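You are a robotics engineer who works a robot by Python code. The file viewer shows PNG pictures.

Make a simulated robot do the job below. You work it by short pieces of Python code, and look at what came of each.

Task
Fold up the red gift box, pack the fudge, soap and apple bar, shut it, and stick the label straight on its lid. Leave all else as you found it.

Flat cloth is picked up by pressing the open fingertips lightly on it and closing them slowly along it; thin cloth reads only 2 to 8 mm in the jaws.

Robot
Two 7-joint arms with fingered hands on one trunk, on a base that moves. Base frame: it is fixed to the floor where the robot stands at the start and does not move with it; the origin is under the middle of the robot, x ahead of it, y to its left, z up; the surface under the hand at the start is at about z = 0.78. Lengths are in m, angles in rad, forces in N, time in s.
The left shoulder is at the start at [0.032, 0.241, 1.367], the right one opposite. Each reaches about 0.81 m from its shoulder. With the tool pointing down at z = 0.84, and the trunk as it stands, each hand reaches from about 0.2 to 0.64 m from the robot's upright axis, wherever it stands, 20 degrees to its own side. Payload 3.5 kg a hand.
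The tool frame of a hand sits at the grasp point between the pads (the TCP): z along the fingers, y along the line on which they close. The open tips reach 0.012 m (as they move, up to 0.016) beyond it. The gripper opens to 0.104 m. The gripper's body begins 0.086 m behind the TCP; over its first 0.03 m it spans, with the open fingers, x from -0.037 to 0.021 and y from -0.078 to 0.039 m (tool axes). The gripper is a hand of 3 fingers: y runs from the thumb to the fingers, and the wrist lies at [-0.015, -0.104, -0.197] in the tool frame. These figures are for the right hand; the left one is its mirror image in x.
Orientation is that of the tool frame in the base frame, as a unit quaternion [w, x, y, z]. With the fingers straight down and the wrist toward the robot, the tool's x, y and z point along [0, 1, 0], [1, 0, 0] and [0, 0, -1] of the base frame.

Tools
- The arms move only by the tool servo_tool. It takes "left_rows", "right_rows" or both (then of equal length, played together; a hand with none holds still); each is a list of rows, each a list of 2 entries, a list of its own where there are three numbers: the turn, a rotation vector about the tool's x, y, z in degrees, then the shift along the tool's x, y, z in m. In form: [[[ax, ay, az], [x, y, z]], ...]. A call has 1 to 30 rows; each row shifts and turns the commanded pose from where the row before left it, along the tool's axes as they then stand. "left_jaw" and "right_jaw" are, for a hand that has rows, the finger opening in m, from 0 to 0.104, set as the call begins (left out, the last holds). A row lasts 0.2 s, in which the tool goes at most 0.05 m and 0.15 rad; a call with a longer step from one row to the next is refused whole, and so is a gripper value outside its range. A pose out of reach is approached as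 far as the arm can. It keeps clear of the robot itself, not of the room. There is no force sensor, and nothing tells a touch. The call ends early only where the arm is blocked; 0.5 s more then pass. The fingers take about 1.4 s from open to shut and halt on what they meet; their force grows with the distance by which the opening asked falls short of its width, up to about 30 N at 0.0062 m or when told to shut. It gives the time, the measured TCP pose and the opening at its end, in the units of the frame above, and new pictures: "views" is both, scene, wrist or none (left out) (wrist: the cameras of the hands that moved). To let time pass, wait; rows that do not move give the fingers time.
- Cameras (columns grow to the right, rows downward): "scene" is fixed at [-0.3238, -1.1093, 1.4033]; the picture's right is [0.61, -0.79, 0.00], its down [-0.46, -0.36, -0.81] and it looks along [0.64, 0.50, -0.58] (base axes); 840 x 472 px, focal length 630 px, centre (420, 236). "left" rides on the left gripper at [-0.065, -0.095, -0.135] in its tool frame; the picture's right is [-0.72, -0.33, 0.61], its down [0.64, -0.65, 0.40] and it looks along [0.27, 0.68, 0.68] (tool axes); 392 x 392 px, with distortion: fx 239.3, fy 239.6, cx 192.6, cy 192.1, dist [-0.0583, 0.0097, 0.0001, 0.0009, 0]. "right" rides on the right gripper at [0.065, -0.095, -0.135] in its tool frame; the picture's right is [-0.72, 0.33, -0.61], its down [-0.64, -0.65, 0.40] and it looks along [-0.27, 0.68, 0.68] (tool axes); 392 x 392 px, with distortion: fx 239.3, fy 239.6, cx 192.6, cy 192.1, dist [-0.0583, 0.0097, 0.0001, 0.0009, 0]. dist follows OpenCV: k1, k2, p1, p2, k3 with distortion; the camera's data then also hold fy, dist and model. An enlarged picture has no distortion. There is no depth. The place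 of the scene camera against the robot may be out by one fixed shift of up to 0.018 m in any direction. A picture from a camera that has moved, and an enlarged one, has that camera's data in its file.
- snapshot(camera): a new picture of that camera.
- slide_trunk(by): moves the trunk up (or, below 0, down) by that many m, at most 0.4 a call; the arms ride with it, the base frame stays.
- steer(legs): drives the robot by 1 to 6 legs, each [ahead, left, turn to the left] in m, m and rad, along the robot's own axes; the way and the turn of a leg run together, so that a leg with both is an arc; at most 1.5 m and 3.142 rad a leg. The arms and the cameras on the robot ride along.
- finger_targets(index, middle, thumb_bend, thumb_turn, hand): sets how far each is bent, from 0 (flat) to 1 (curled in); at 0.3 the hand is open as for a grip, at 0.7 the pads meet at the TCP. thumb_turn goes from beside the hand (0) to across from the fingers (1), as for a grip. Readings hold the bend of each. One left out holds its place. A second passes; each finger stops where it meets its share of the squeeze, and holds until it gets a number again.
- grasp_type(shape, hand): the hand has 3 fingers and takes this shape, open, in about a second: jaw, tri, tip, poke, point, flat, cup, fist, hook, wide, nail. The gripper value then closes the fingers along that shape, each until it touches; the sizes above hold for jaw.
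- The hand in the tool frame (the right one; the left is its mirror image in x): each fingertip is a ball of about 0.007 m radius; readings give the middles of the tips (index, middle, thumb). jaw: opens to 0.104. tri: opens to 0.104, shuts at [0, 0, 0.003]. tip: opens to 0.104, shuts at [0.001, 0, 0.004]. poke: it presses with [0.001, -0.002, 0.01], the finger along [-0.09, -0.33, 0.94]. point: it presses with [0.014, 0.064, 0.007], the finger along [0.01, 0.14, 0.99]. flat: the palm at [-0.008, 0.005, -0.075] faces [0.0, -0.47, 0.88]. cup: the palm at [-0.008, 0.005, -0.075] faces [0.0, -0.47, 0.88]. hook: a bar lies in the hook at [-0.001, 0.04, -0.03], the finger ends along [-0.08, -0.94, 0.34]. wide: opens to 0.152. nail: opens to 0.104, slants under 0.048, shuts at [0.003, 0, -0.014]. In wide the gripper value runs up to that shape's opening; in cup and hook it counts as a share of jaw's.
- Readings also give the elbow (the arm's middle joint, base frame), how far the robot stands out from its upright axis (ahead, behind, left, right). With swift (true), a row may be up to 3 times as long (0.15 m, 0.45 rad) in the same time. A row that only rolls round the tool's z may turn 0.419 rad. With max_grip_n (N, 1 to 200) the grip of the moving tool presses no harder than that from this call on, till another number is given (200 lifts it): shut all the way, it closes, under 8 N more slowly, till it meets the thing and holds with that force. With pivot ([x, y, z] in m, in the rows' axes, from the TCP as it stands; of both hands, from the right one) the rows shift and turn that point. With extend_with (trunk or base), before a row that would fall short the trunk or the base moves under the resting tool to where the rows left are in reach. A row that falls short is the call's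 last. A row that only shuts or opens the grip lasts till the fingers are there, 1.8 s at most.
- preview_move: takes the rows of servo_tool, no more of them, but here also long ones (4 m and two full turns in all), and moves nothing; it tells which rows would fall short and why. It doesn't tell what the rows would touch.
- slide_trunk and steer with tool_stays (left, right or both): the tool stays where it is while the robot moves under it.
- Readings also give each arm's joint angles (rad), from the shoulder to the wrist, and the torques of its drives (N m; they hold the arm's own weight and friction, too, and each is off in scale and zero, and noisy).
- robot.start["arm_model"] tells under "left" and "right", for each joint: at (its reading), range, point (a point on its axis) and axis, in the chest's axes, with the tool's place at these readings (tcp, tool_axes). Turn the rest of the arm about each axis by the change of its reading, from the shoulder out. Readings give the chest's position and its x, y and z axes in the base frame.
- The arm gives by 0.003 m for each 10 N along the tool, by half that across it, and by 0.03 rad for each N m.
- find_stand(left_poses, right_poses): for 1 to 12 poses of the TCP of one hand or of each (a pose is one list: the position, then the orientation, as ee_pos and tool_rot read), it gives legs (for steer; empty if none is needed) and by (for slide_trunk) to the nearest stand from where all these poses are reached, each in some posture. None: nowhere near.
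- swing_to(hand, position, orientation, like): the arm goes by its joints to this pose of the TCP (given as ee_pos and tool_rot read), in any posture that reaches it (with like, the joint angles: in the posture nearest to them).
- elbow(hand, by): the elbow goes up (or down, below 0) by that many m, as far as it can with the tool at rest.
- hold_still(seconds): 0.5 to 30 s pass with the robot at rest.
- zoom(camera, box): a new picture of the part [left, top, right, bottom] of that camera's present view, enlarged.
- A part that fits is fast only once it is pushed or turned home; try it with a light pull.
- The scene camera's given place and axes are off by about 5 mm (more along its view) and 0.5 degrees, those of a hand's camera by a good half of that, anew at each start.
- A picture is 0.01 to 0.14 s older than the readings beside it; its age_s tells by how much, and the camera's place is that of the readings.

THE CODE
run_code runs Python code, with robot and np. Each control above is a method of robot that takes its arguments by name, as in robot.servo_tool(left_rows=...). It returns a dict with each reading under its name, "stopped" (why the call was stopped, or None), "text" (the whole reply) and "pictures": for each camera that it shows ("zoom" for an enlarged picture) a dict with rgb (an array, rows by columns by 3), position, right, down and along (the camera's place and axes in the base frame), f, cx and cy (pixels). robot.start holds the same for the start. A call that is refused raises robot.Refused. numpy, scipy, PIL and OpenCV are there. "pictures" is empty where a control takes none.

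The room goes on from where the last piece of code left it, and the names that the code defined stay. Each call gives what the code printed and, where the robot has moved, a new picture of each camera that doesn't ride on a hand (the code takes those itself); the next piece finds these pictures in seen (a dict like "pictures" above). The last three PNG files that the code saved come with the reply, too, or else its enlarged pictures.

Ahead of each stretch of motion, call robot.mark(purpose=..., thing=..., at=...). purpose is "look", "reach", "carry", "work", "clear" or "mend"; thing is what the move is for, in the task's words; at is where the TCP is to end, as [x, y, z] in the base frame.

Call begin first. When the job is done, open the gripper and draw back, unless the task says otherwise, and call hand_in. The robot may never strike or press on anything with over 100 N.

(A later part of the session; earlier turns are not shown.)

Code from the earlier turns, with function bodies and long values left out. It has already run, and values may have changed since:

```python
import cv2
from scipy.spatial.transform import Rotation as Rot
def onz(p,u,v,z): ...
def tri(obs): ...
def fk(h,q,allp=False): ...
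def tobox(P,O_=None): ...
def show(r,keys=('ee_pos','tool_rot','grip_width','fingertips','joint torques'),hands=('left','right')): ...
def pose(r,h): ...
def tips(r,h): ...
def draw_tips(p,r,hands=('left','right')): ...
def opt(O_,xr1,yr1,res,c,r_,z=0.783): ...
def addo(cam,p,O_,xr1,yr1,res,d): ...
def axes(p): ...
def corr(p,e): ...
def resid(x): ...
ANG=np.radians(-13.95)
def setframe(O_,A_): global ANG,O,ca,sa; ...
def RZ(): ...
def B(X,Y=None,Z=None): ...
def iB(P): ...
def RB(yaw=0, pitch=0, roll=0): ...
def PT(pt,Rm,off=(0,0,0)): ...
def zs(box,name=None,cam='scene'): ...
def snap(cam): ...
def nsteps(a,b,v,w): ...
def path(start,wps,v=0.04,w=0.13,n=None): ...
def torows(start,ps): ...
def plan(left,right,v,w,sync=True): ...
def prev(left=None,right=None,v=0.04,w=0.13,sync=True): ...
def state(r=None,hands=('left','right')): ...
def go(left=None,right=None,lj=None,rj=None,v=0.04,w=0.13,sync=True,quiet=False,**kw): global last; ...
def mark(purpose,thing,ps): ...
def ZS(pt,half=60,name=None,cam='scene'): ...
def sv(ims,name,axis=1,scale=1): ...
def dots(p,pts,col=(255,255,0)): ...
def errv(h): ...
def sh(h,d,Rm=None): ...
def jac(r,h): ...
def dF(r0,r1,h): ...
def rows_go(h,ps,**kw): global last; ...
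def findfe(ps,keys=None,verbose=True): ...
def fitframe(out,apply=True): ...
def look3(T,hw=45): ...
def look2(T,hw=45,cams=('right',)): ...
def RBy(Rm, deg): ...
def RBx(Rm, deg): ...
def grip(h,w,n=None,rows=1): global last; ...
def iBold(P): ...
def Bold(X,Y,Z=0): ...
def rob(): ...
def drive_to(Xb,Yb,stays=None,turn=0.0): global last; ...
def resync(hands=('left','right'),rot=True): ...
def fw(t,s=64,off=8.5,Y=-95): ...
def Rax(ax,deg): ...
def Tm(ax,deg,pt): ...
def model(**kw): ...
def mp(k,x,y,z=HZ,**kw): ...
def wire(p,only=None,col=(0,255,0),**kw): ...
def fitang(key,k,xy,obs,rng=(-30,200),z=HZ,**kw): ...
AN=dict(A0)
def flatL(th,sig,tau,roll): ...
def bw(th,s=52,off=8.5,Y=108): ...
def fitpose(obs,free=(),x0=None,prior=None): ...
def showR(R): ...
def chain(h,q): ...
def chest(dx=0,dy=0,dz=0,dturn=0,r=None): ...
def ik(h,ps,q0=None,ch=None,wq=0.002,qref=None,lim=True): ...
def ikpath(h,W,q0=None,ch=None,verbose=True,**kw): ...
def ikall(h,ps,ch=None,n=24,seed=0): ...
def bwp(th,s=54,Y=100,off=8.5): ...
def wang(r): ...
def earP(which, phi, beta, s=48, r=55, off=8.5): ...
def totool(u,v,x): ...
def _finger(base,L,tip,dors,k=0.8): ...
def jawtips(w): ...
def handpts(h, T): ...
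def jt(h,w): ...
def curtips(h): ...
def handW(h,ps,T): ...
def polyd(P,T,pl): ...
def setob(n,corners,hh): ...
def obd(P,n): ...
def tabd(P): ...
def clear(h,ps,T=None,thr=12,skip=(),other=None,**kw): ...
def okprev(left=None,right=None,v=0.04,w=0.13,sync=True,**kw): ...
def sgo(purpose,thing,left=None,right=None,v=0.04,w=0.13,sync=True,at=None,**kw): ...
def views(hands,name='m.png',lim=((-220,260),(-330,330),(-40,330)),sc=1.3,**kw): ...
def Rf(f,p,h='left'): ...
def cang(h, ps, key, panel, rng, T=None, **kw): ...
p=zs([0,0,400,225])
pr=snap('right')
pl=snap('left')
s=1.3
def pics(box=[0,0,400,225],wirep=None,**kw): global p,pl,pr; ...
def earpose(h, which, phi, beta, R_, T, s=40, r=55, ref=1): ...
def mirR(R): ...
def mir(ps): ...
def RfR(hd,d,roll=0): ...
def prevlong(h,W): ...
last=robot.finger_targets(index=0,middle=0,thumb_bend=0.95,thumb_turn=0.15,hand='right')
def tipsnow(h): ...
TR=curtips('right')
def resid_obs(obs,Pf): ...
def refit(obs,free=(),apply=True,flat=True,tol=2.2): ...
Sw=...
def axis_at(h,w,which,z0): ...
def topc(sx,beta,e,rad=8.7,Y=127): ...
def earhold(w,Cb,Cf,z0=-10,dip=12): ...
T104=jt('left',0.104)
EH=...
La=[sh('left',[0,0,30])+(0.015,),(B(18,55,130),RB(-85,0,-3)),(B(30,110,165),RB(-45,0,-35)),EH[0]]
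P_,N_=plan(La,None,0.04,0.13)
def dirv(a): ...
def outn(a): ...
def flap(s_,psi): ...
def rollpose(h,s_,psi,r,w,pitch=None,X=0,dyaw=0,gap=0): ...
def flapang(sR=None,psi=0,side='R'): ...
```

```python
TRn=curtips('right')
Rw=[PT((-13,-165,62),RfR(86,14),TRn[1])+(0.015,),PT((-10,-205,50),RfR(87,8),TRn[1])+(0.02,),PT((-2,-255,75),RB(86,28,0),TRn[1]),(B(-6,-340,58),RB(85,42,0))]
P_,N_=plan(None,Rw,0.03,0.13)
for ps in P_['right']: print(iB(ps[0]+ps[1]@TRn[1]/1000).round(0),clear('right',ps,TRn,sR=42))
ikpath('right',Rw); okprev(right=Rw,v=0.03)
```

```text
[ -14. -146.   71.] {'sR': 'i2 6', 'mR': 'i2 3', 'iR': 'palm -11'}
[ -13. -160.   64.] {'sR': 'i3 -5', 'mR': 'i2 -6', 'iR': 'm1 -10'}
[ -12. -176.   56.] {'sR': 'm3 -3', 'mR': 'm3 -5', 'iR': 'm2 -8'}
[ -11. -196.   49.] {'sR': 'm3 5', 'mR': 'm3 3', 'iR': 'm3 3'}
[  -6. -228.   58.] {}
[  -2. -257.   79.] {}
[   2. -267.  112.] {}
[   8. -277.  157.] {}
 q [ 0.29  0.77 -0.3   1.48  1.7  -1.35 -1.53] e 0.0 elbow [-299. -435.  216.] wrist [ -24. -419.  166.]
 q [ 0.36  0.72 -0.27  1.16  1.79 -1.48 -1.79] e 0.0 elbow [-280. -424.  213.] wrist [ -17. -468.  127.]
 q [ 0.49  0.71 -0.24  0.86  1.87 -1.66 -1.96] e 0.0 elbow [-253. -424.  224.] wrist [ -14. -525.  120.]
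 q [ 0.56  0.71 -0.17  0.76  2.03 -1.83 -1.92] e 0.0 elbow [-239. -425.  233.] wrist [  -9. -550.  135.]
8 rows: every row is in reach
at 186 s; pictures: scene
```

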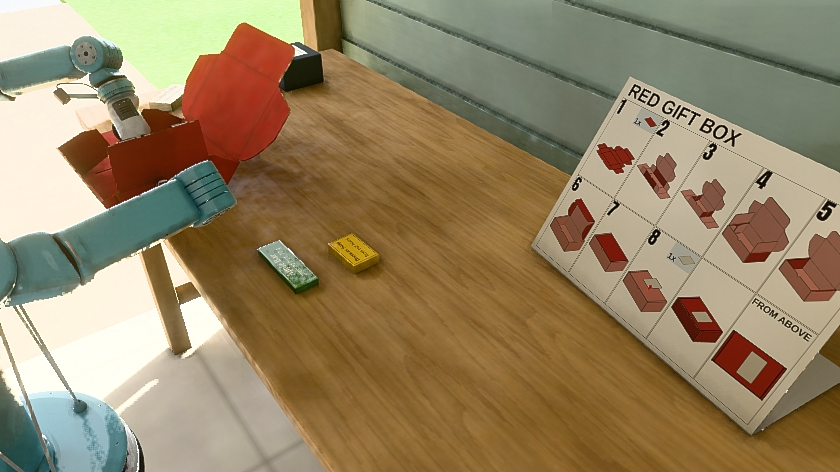

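```python
Rw[-1]=(B(-6,-340,50),RB(85,37,0))
sgo('clear','right side wall of the red gift box',right=Rw,v=0.03)
pics([0,30,400,255],wirep=['floor','sR','iR'],sR=44)
```

```text
8 rows: every row is in reach
t 188.3 stopped None
  right tcp [  -8.  -339.1   48. ] err [-2.   0.9 -2. ] rot err [-0.3  0.   0.1] w 0.0552 elbow [-248. -430.  231.]
    tips box [[-14.5, -276.6, 126.2], [9.4, -268.1, 127.9], [-55.1, -331.0, 108.0]] tool [[12.1, 96.4, -24.9], [-11.0, 105.9, -19.9], [47.7, 39.4, -45.4]]
    q [0.513, 0.726, -0.175, 0.859, 1.991, -1.766, -1.89] tau [8.02, 7.84, 3.03, 3.57, 0.84, -0.19, 0.26]
at 188 s; pictures: scene, s.png, h.png
```

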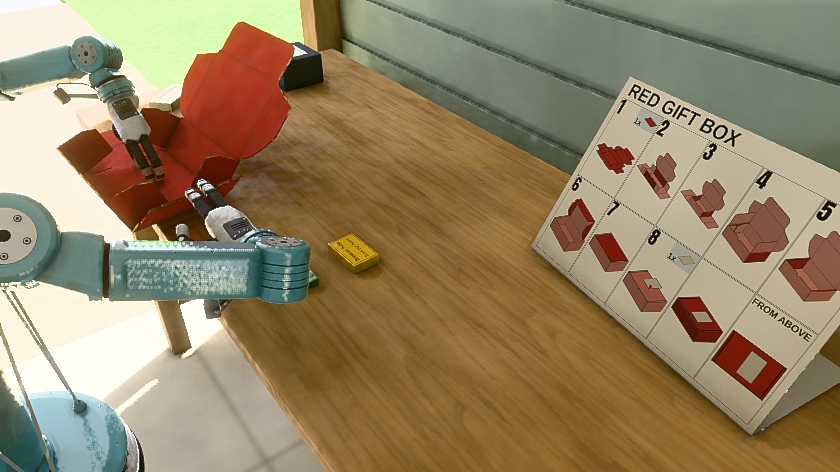

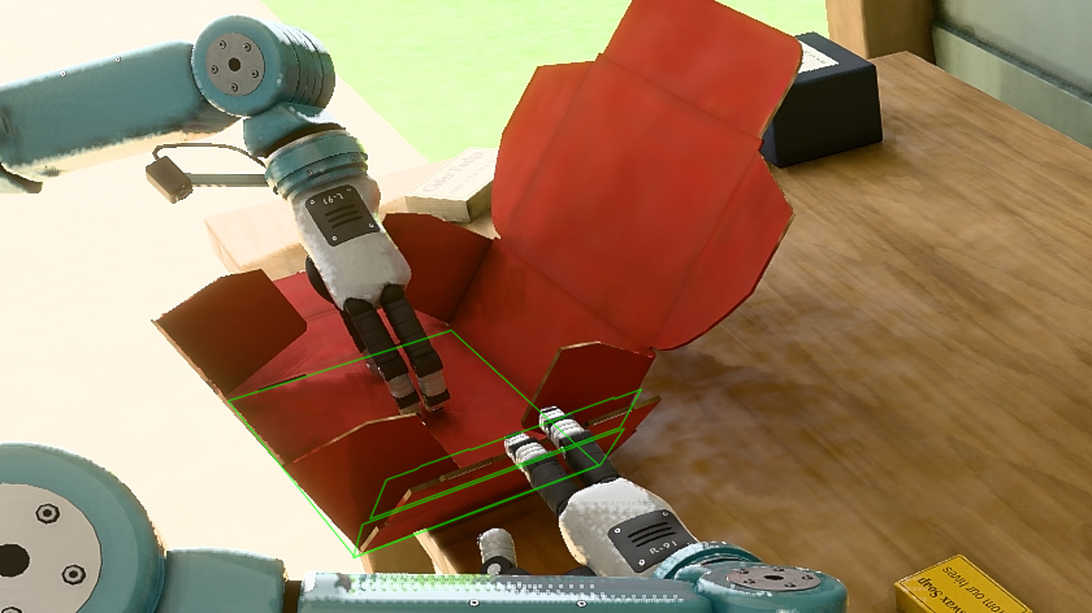

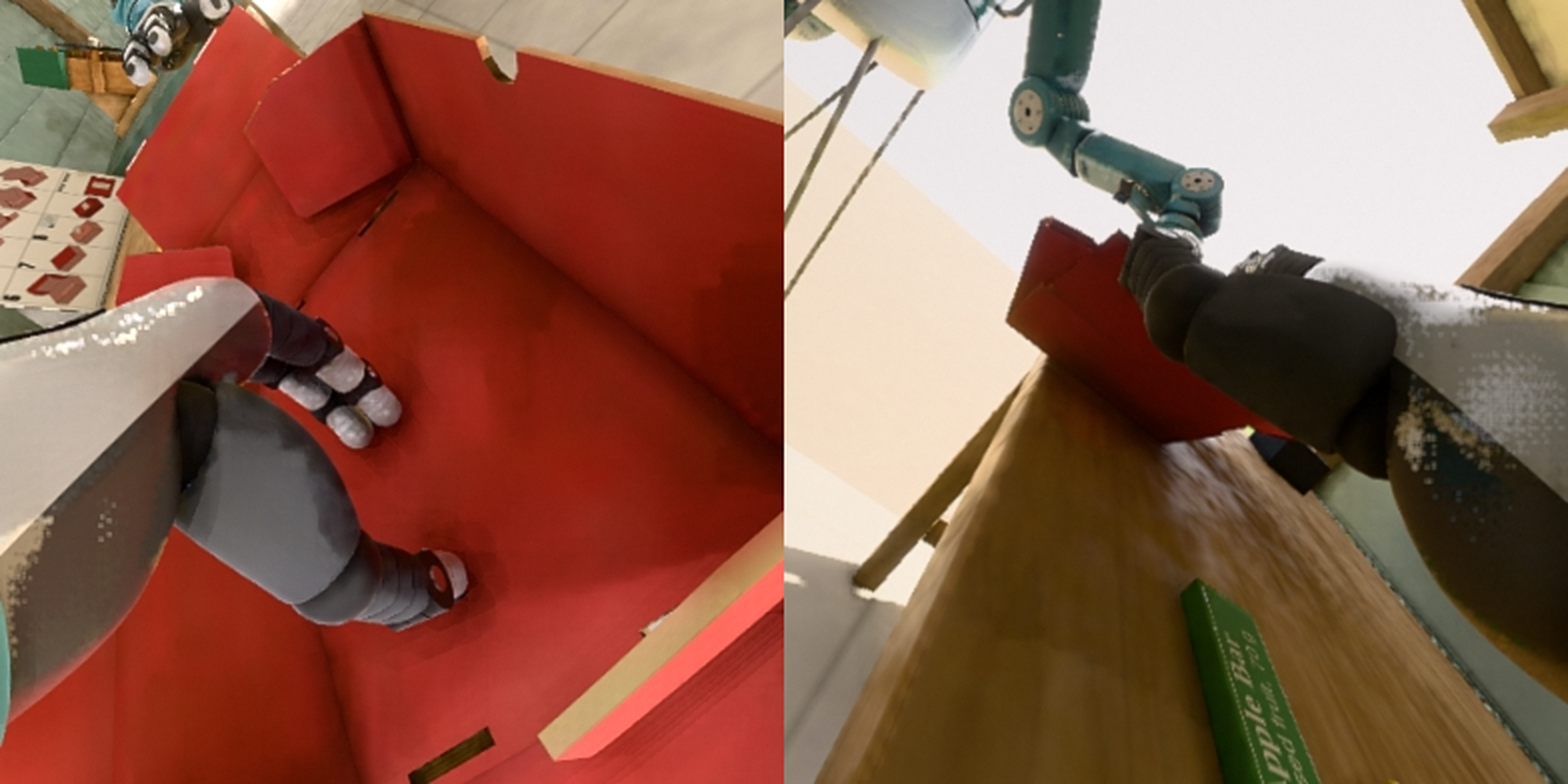

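```python
AN.update(sR=38)
obs=[(pl,(379/2,213/2),'floor',(-43,-118.6)),(pl,(451/2,757/2),'floor',(43,118.6)),(pl,(362/2,14/2),'f',(-158.5,-122,1.4)),(pl,(508/2,84/2),'f',(-148,0,1.4)),(pl,(245/2,131/2),'efR',(-140,-199,1.4)),(pl,(231/2,247/2),'ebR',(86,-198,1.4)),
     (pl,(117/2,196/2),'iR',(75,-285)),(pl,(236/2,6/2),'iR',(-75,-285)),(p,(152/s,321/s),'f',(-158.5,122,1.4)),(p,(222/s,277/s),'efL',(-152.5,175,1.4)),(p,(262/s,269/s),'efL',(-140,199,1.4)),(p,(385/s,213/s),'ebL',(140,199,1.4)),(p,(422/s,213/s),'ebL',(152.5,175,1.4)),
     (p,(757/s,139/s),'lid',(317,-114)),(p,(655/s,349/s),'lid',(159,-114)),(p,(660/s,399/s),'iR',(75,-285,1.4)),(p,(408/s,492/s),'iR',(-75,-285,1.4)),(pl,(547/2,745/2),'efL',(-140,199,1.4)),(pr,((1008-784)/2,321/2),'floor',(-81,-125,0)),(pr,((1163-784)/2,442/2),'floor',(81,-125,0))]
refit(obs,['f','b','lid','efR','ebR','efL','ebL','sR'])
sv([wire(pl),wire(pr)],'h.png',scale=2); sv([wire(p)],'s.png',scale=1.3)
```

```text
pose [ 2.2  4.5 -0.1  0.   0.   1.3] {'f': np.float64(69.9), 'b': np.float64(48.6), 'lid': np.float64(0.4), 'efR': np.float64(79.7), 'ebR': np.float64(80.5), 'efL': np.float64(82.4), 'ebL': np.float64(76.2), 'sR': np.float64(39.2)} rms 1.12
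  res [2.1, 2.1, 1.2, 0.8, 1.8, 3.7, 2.2, 1.3, 0.2, 0.9, 0.8, 0.7, 1.2, 1.4, 6.1, 2.1, 1.7, 1.2, 1.6, 1.8]
  applied
at 188 s; pictures: h.png, s.png
```

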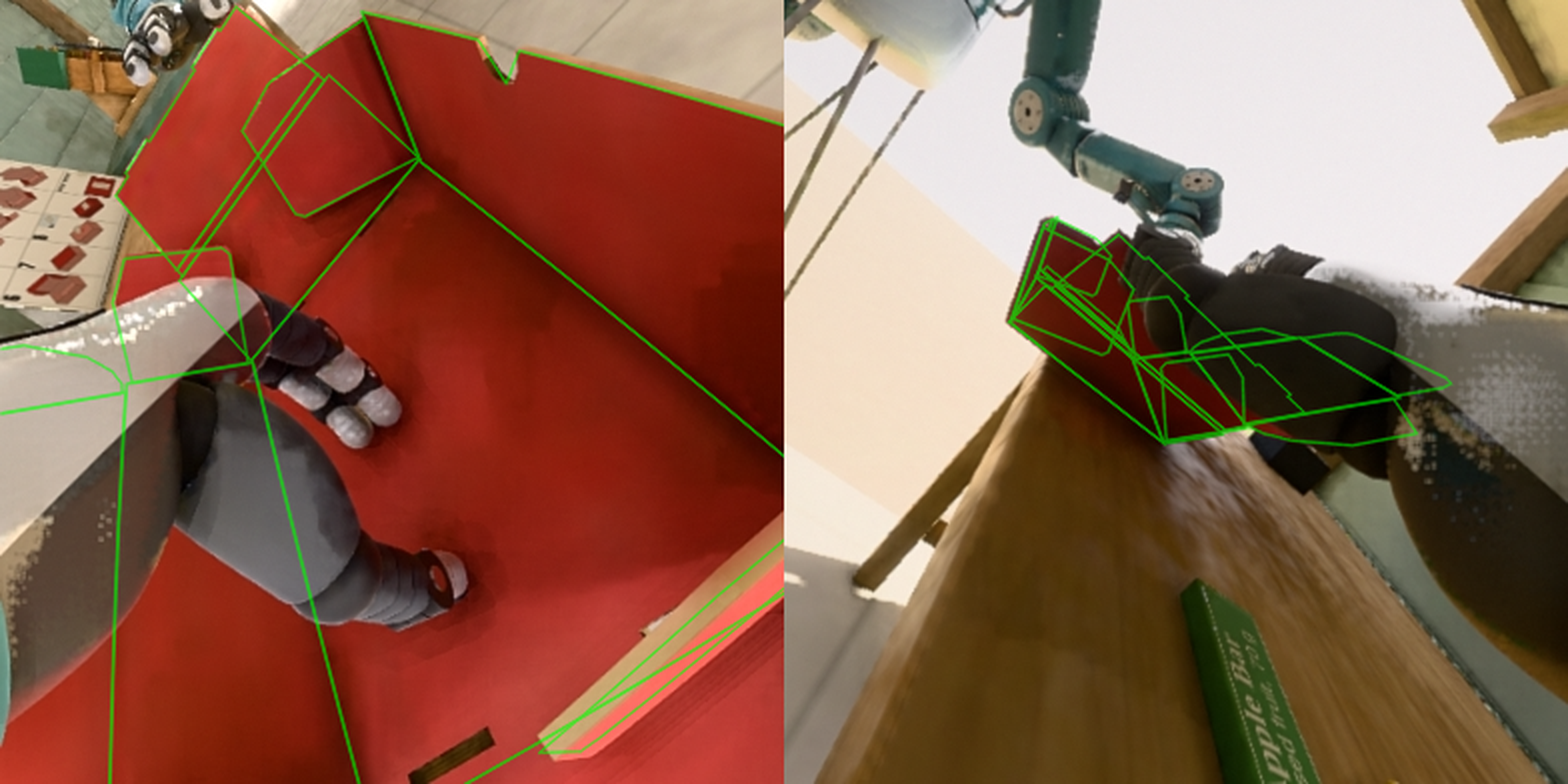

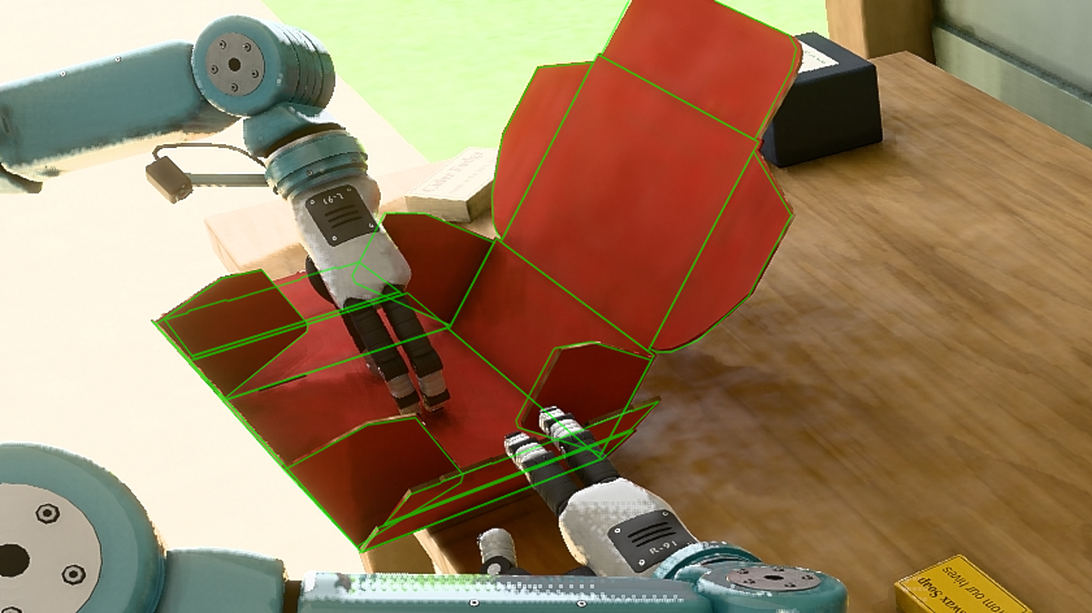

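```python
EH0=earhold(0.104,topc(1,48,48,Y=133)+[3,0,13],(-20,129,122))[0]
La=[sh('left',[0,0,30])+(0.015,),(B(18,55,130),RB(-85,0,-3)),(B(30,112,163),RB(-45,0,-35)),EH0]
Rs=rollpose('right',27,0,56,0.045,44,X=-2,dyaw=3)[0]
Ra=[(B(-6,-335,52),RB(85,39,0),0.002),Rs]
print(iB(Rs[0]).round(0),clear('right',Rs,jt('right',0.045),thr=20))
P_,N_=plan(La,Ra,0.04,0.13)
print([clear('left',ps,T104) for ps in P_['left']])
okprev(left=La,right=Ra)
```

```text
[  -3. -278.   40.] {'iR': 'm2 4', 'table': 't3 9'}
[{'floor': 't3 5', 'table': 't3 8'}, {}, {}, {}, {}, {}, {}, {}, {}, {}, {}, {}, {}, {}, {}, {}, {}, {}, {}, {'ebL': 'm3 12'}]
20 rows: every row is in reach
at 188 s; pictures: scene
```

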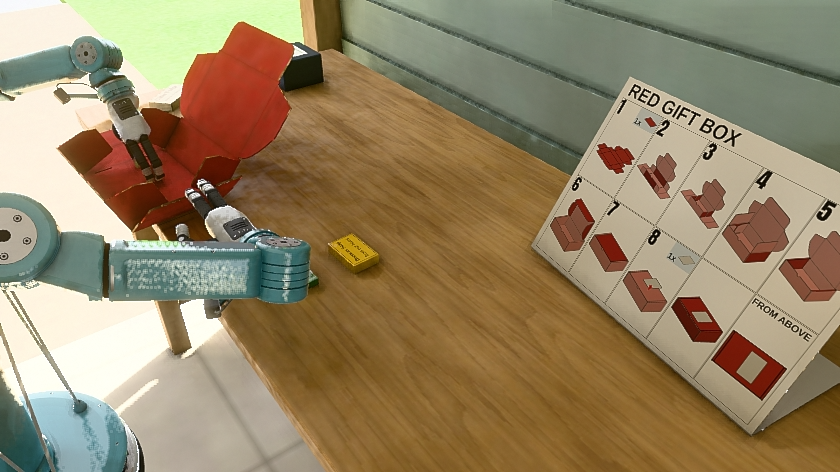

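```python
sgo('reach','left ears of the red gift box',left=La,right=Ra,lj=0.104,rj=0.045)
pics([0,0,400,225],wirep=['floor','efL','ebL','f','b'])
```

```text
20 rows: every row is in reach
t 193.3 stopped None
  left tcp [ 38.2 121.1 117.4] err [ 1.3  0.3 -0. ] rot err [ 0.  -0.2 -0.1] w 0.0985 elbow [-346.  323.  135.]
    tips box [[95.8, 116.7, 120.3], [97.1, 118.6, 103.9], [-21.9, 119.5, 119.1]] tool [[-5.6, 57.4, 3.4], [10.8, 59.3, 4.9], [-0.1, -60.2, 1.7]]
    q [0.021, 0.225, 0.049, 1.808, 1.456, -0.929, 0.227] tau [5.43, 2.42, 1.14, 4.94, 0.67, 0.35, 0.05]
  right tcp [  -3.3 -277.6   38.3] err [-0.   0.2 -1.4] rot err [0.1 0.  0.3] w 0.0446 elbow [-240. -397.  211.]
    tips box [[-7.6, -253.8, 54.9], [8.7, -255.1, 55.3], [-3.7, -297.2, 15.2]] tool [[5.7, 28.5, 4.4], [-10.6, 28.5, 3.8], [-0.7, -30.1, 3.1]]
    q [0.548, 0.592, -0.206, 0.822, 1.997, -1.765, -1.909] tau [9.03, 5.72, 2.41, 3.83, 0.81, -0.3, 0.19]
at 193 s; pictures: scene, s.png, h.png
```

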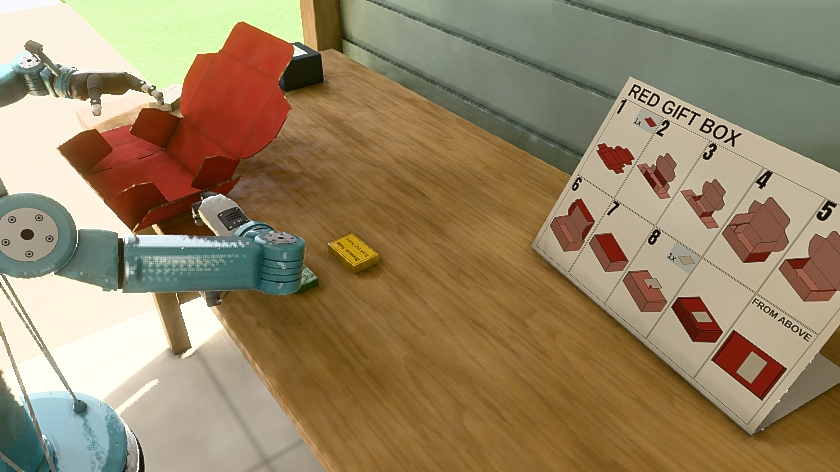

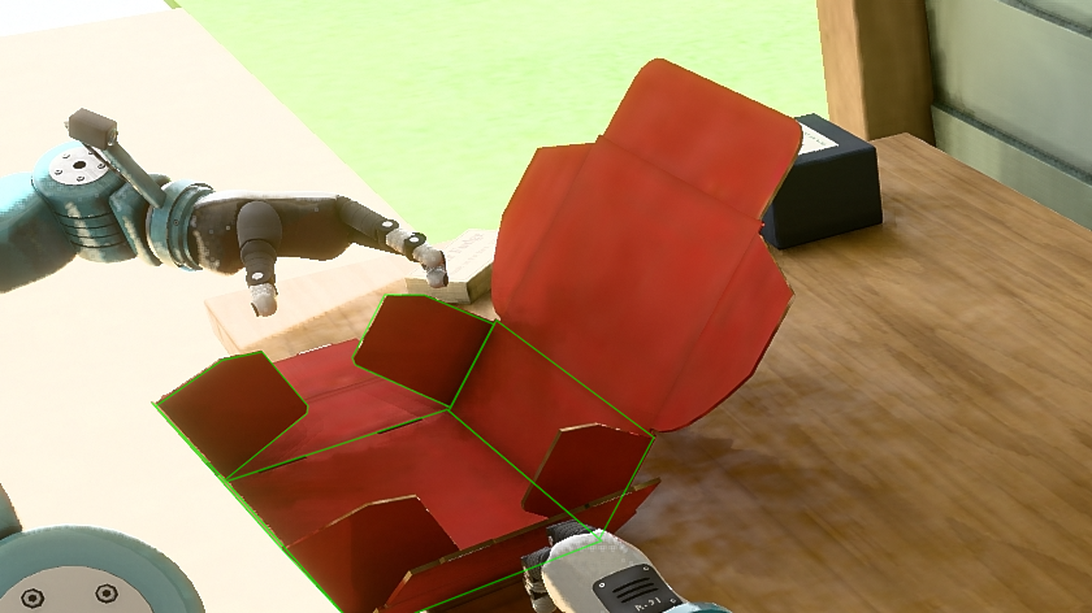

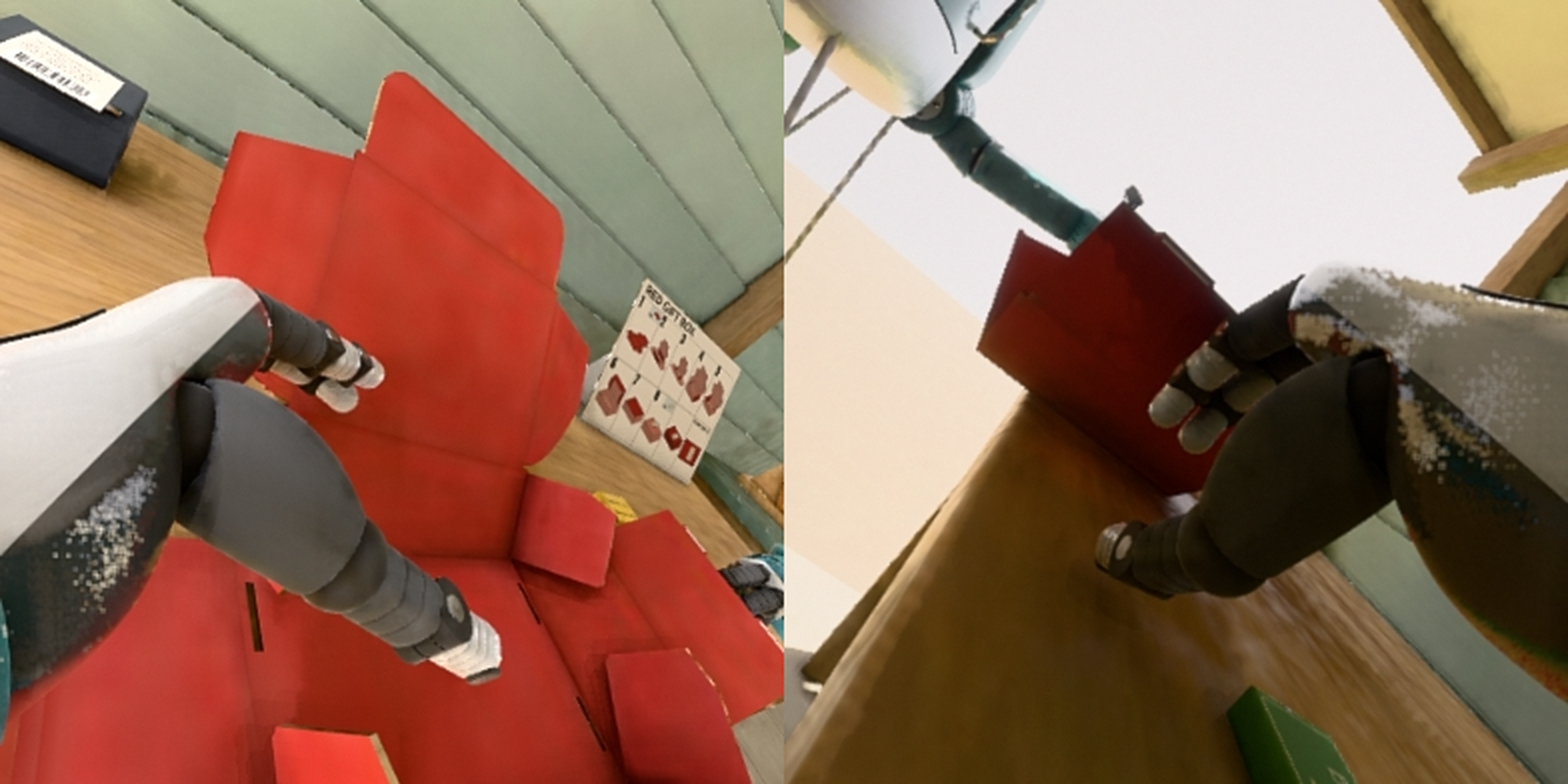

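```python
EH=[earhold(0.104,topc(1,48.6,48,Y=133)+[0,0,-0.5],(-24,129,111))[0]+(0.008,),
    earhold(0.104,topc(1,61,48,Y=131)+[0,0,-2],(-44,129,106))[0],
    earhold(0.104,topc(1,71,48,Y=130)+[0,0,-2.5],(-60,129,101))[0],
    earhold(0.104,topc(1,76,48,Y=129)+[0,0,-3],topc(-1,70,45,Y=129)+[0,0,-1.5])[0]]
r0=last
sgo('work','left ears of the red gift box',left=EH,v=0.01,w=0.1)
pics([0,0,400,225],wirep=['floor','efL','ebL','f','b','lid'],b=76,ebL=82)
```

```text
7 rows: every row is in reach
t 195.2 stopped None
  left tcp [-12.6 116.3  94.1] err [-0.4 -0.6  1.7] rot err [ 0.1 -0.2  0.4] w 0.0989 elbow [-397.  321.  141.]
    tips box [[44.3, 111.6, 103.3], [48.4, 114.9, 87.2], [-72.6, 114.7, 89.2]] tool [[-5.6, 57.4, 3.4], [11.1, 60.3, 3.6], [-0.1, -60.2, 1.7]]
    q [-0.15, 0.215, 0.044, 1.84, 1.632, -0.86, -0.086] tau [2.16, 2.09, 1.09, 3.75, 0.47, -0.01, 0.03]
at 195 s; pictures: scene, s.png, h.png
```

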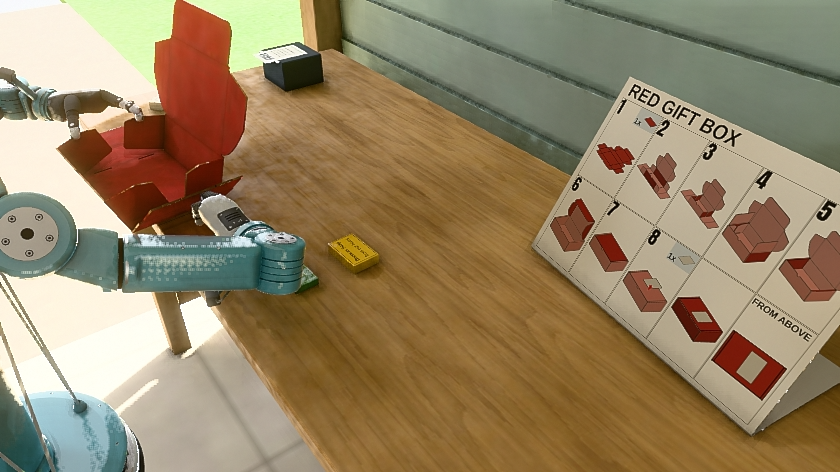

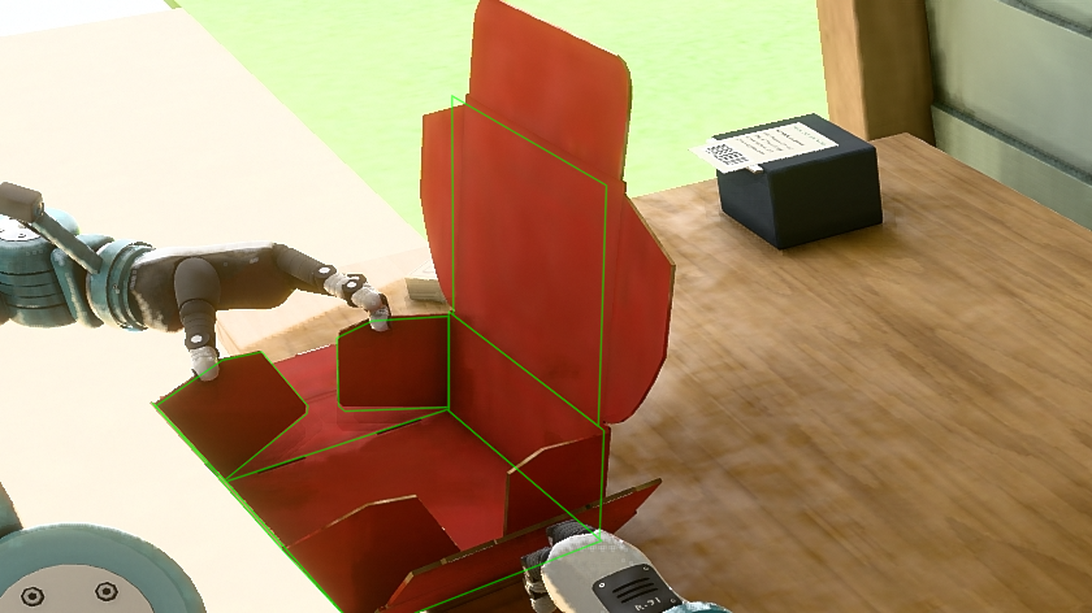

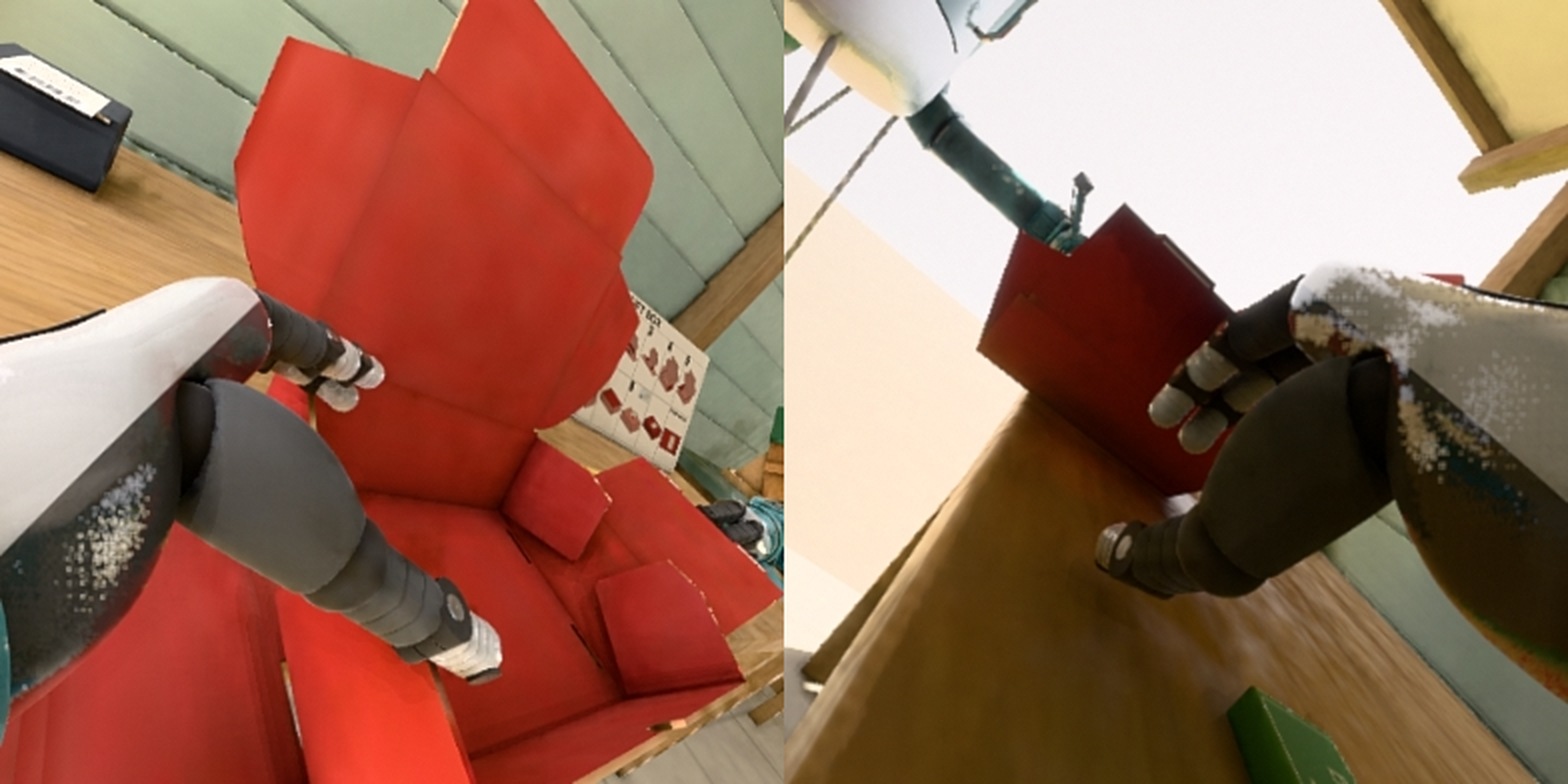

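```python
e1,sp=earhold(0.075,topc(1,80.5,48,Y=128)+[0,0,-3.5],topc(-1,76.5,45,Y=128)+[0,0,-3]); print(sp,topc(1,80.5,48)[0]-topc(-1,76.5,45)[0])
e2,sp=earhold(0.047,topc(1,86,48,Y=127)+[0,0,-3.5],topc(-1,85,45,Y=127)+[0,0,-2.5]); print(sp,topc(1,86,48)[0]-topc(-1,85,45)[0])
go(left=[e1],lj=0.075,v=0.012,quiet=True)
go(left=[e2],lj=0.047,v=0.012)
pics([0,0,400,225],wirep=['floor','efL','ebL','f','b','lid'],b=86,f=85,ebL=84,efL=84)
```

```text
104.31280536217743 103.01320357431291
83.3722695962622 81.93173308570329
t 196.7 stopped None
  left tcp [ -8.4 114.5  88.2] err [-1.2 -0.3  3.1] rot err [0.  0.1 0.1] w 0.0323 elbow [-389.  319.  140.]
    tips box [[2.8, 113.5, 94.3], [17.2, 115.0, 80.6], [-9.5, 117.8, 90.9]] tool [[-4.8, 11.8, 0.0], [10.5, 24.4, 1.8], [-2.1, -0.8, -3.8]]
    q [-0.134, 0.211, 0.03, 1.791, 1.688, -0.846, -0.185] tau [3.03, 2.54, 0.23, 3.84, 0.46, -0.09, -0.04]
at 197 s; pictures: scene, s.png, h.png
```

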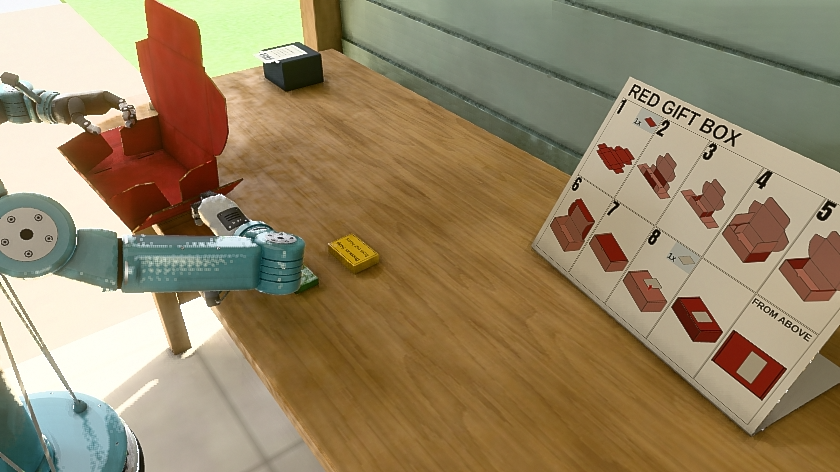

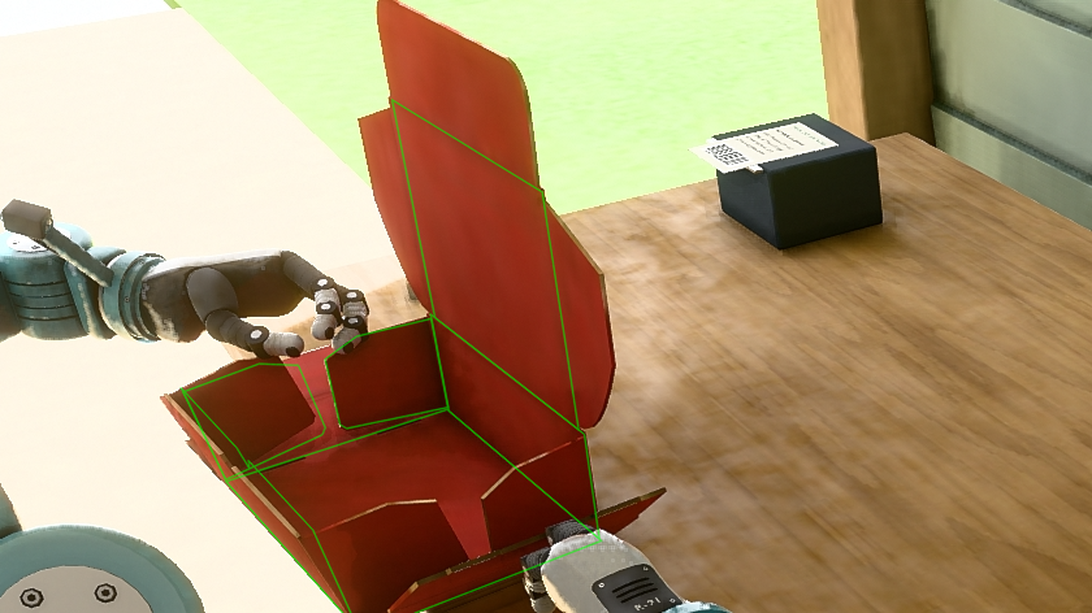

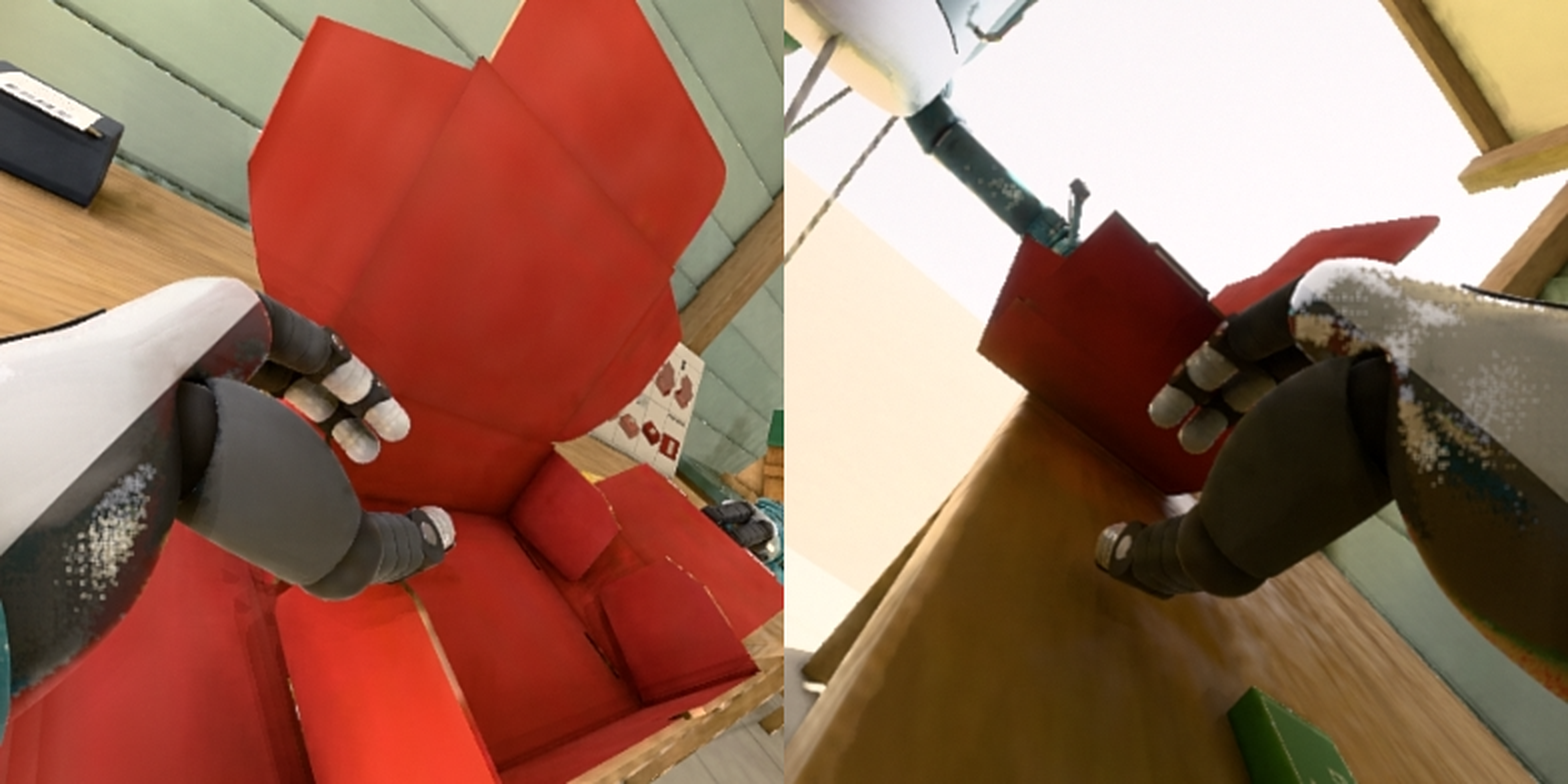

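```python
print(last['left_bend'],last['left_shape'],tipsnow('left').round(1))
q1=ZS((-10,125,75),75); q2=ZS((-25,128,75),45,cam='left')
obs=[(p,(161/s,397/s),'f',(-158.5,122,1.4)),(p,(543/s,189/s),'lid',(317,-114)),(p,(392/s,101/s),'lid',(317,114)),(p,(436/s,500/s),'efR',(-140,-199,1.4)),(p,(384/s,502/s),'efR',(-152.5,-175,1.4)),(p,(483/s,497/s),'ebR',(140,-199,1.4)),(p,(517/s,466/s),'ebR',(152.5,-175,1.4)),(p,(666/s,490/s),'iR',(75,-285,1.4)),(pl,(645/2,463/2),'iR',(75,-285,1.4)),(pl,(513/2,516/2),'floor',(81,-123)),(pl,(640/2,704/2),'floor',(-81,-123)),(pl,(757/2,670/2),'f',(-158.5,-122,1.4)),(pl,(278/2,595/2),'efL',(-87,199,1.4)),(pr,((979-784)/2,350/2),'floor',(-81,-125,0)),(p,(326/s,359/s),'ebL',(140,199,1.4)),(pl,(667/2,556/2),'efR',(-140,-199,1.4)),(pl,(619/2,532/2),'ebR',(140,-199,1.4))]
AN.update(b=86,f=76)
refit(obs,['f','b','lid','efR','ebR','efL','ebL','sR'])
sv([wire(q1,only=['efL','ebL']),cv2.resize(wire(q2,only=['efL','ebL']),(472,472))],'c.png',scale=1.2)
N,P,Rr=handW('left',pose(last,'left'),curtips('left'))
print([(n,p_.round(0).tolist()) for n,p_ in zip(N,P) if n in('t2','t3','m3')])
print(clear('left',pose(last,'left')))
```

```text
[0.7, 0.58, 0.85, 1.0] jaw [[ -6.9  30.4   4.5]
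 [ 10.4  30.9   5.6]
 [ -3.8 -31.    2.7]]
pose [ 0.6 -4.8  0.5 -0.1 -0.   0.1] {'f': np.float64(75.1), 'b': np.float64(85.2), 'lid': np.float64(1.6), 'efR': np.float64(81.8), 'ebR': np.float64(84.5), 'efL': np.float64(78.5), 'ebL': np.float64(83.0), 'sR': np.float64(37.9)} rms 1.43
  res [2.1, 2.2, 0.4, 2.9, 2.5, 0.4, 1.5, 0.3, 0.4, 7.8, 3.2, 3.2, 0.6, 3.2, 1.3, 1.6, 1.2]
  applied
[('m3', [31.0, 127.0, 84.0]), ('m3', [24.0, 123.0, 82.0]), ('m3', [17.0, 120.0, 81.0]), ('t2', [-43.0, 168.0, 98.0]), ('t2', [-39.0, 160.0, 96.0]), ('t2', [-35.0, 152.0, 95.0]), ('t2', [-31.0, 144.0, 93.0]), ('t2', [-27.0, 136.0, 92.0]), ('t3', [-27.0, 136.0, 92.0]), ('t3', [-19.0, 129.0, 91.0]), ('t3', [-10.0, 123.0, 91.0])]
{'efL': 't2 3', 'ebL': 'm2 -1'}
at 197 s; pictures: scene, c.png
```

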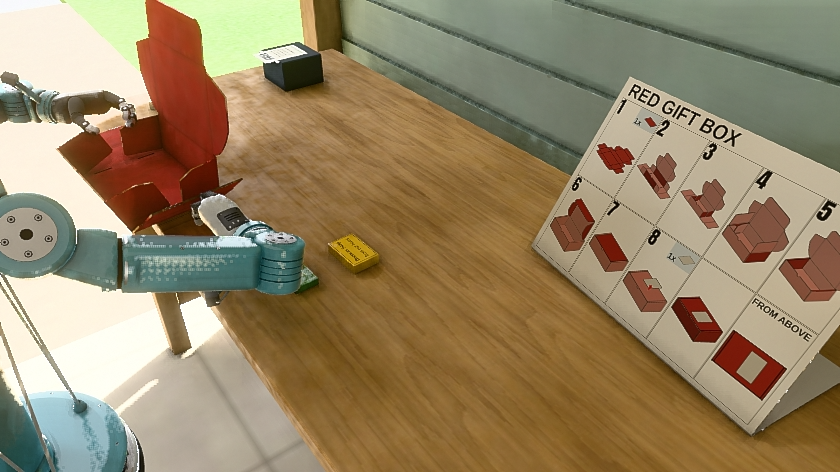

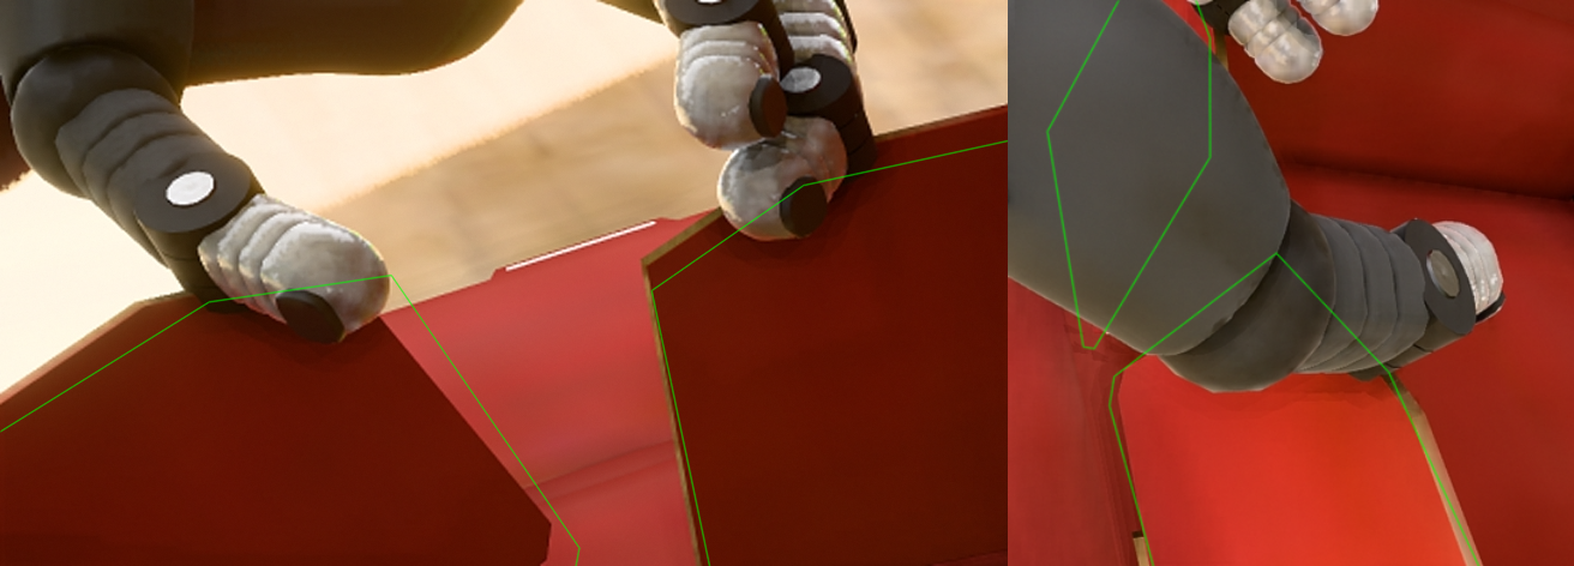

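```python
setframe(B(-0.6,4.3,0)[:2],ANG-np.radians(0.1))
k=392/472/1.2
obs=[(q1,(136/1.2,303/1.2),'efL',(-152.5,175,1.4)),(q1,(551/1.2,525/1.2),'efL',(-88,199,1.4)),(q2,((1425-1008)*k,413*k),'efL',(-152.5,175,1.4)),(q1,(644/1.2,262/1.2),'ebL',(140,199,1.4)),(p,(161/s,397/s),'f',(-158.5,122,1.4)),(p,(543/s,189/s),'lid',(317,-114)),(p,(392/s,101/s),'lid',(317,114)),
     (p,(436/s,500/s),'efR',(-140,-199,1.4)),(p,(384/s,502/s),'efR',(-152.5,-175,1.4)),(p,(483/s,497/s),'ebR',(140,-199,1.4)),(p,(517/s,466/s),'ebR',(152.5,-175,1.4)),(p,(666/s,490/s),'iR',(75,-285,1.4)),(pl,(645/2,463/2),'iR',(75,-285,1.4)),(pl,(757/2,670/2),'f',(-158.5,-122,1.4)),(pr,((979-784)/2,350/2),'floor',(-81,-125,0)),(pl,(667/2,556/2),'efR',(-140,-199,1.4)),(pl,(619/2,532/2),'ebR',(140,-199,1.4)),(q1,(580/1.2,245/1.2),'iL',(43,286.5))]
x=refit(obs,['f','b','lid','efR','ebR','efL','ebL','sR'])
sv([wire(q1,only=['efL','ebL']),cv2.resize(wire(q2,only=['efL','ebL']),(472,472))],'c.png',scale=1.2)
N,P,Rr=handW('left',pose(last,'left'),curtips('left'))
print([(n,p_.round(0).tolist()) for n,p_ in zip(N,P) if n in('t3','m3')], mp('efL',-140,199).round(0),mp('efL',-152.5,175).round(0))
print(clear('left',pose(last,'left')))
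pin=tri([(q1,190/1.2,188/1.2),(q2,(1443-1008)*k,273*k)]); print(iB(pin).round(1))
```

```text
pose [-0.2 -2.9  0.5  0.1  0.   0.6] {'f': np.float64(73.8), 'b': np.float64(84.7), 'lid': np.float64(1.9), 'efR': np.float64(81.0), 'ebR': np.float64(83.7), 'efL': np.float64(76.9), 'ebL': np.float64(78.4), 'sR': np.float64(37.8)} rms 1.52
  res [4.6, 1.7, 4.8, 2.6, 3.0, 1.9, 1.0, 4.2, 3.0, 1.2, 0.5, 0.6, 1.9, 3.0, 3.5, 0.5, 2.3, 4.7]
  applied
[('m3', [33.0, 125.0, 84.0]), ('m3', [26.0, 122.0, 82.0]), ('m3', [19.0, 118.0, 81.0]), ('t3', [-25.0, 135.0, 92.0]), ('t3', [-17.0, 128.0, 91.0]), ('t3', [-8.0, 121.0, 91.0])] [-25. 139.  79.] [-51. 134.  84.]
{'efL': 't2 3', 'ebL': 'm2 -1'}
Traceback (most recent call last):
  File "code143", line 10, in <module>
    pin=tri([(q1,190/1.2,188/1.2),(q2,(1443-1008)*k,273*k)]); print(iB(pin).round(1))
                                                                    ~~^^^^^
  File "code14", line 11, in iB
    def iB(P): return (np.asarray(P)-[O[0],O[1],ZT])@RZ()*1000
                       ~~~~~~~~~~^^^
ValueError: setting an array element with a sequence. The requested array has an inhomogeneous shape after 1 dimensions. The detected shape was (2,) + inhomogeneous part.
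at 197 s; pictures: c.png
```

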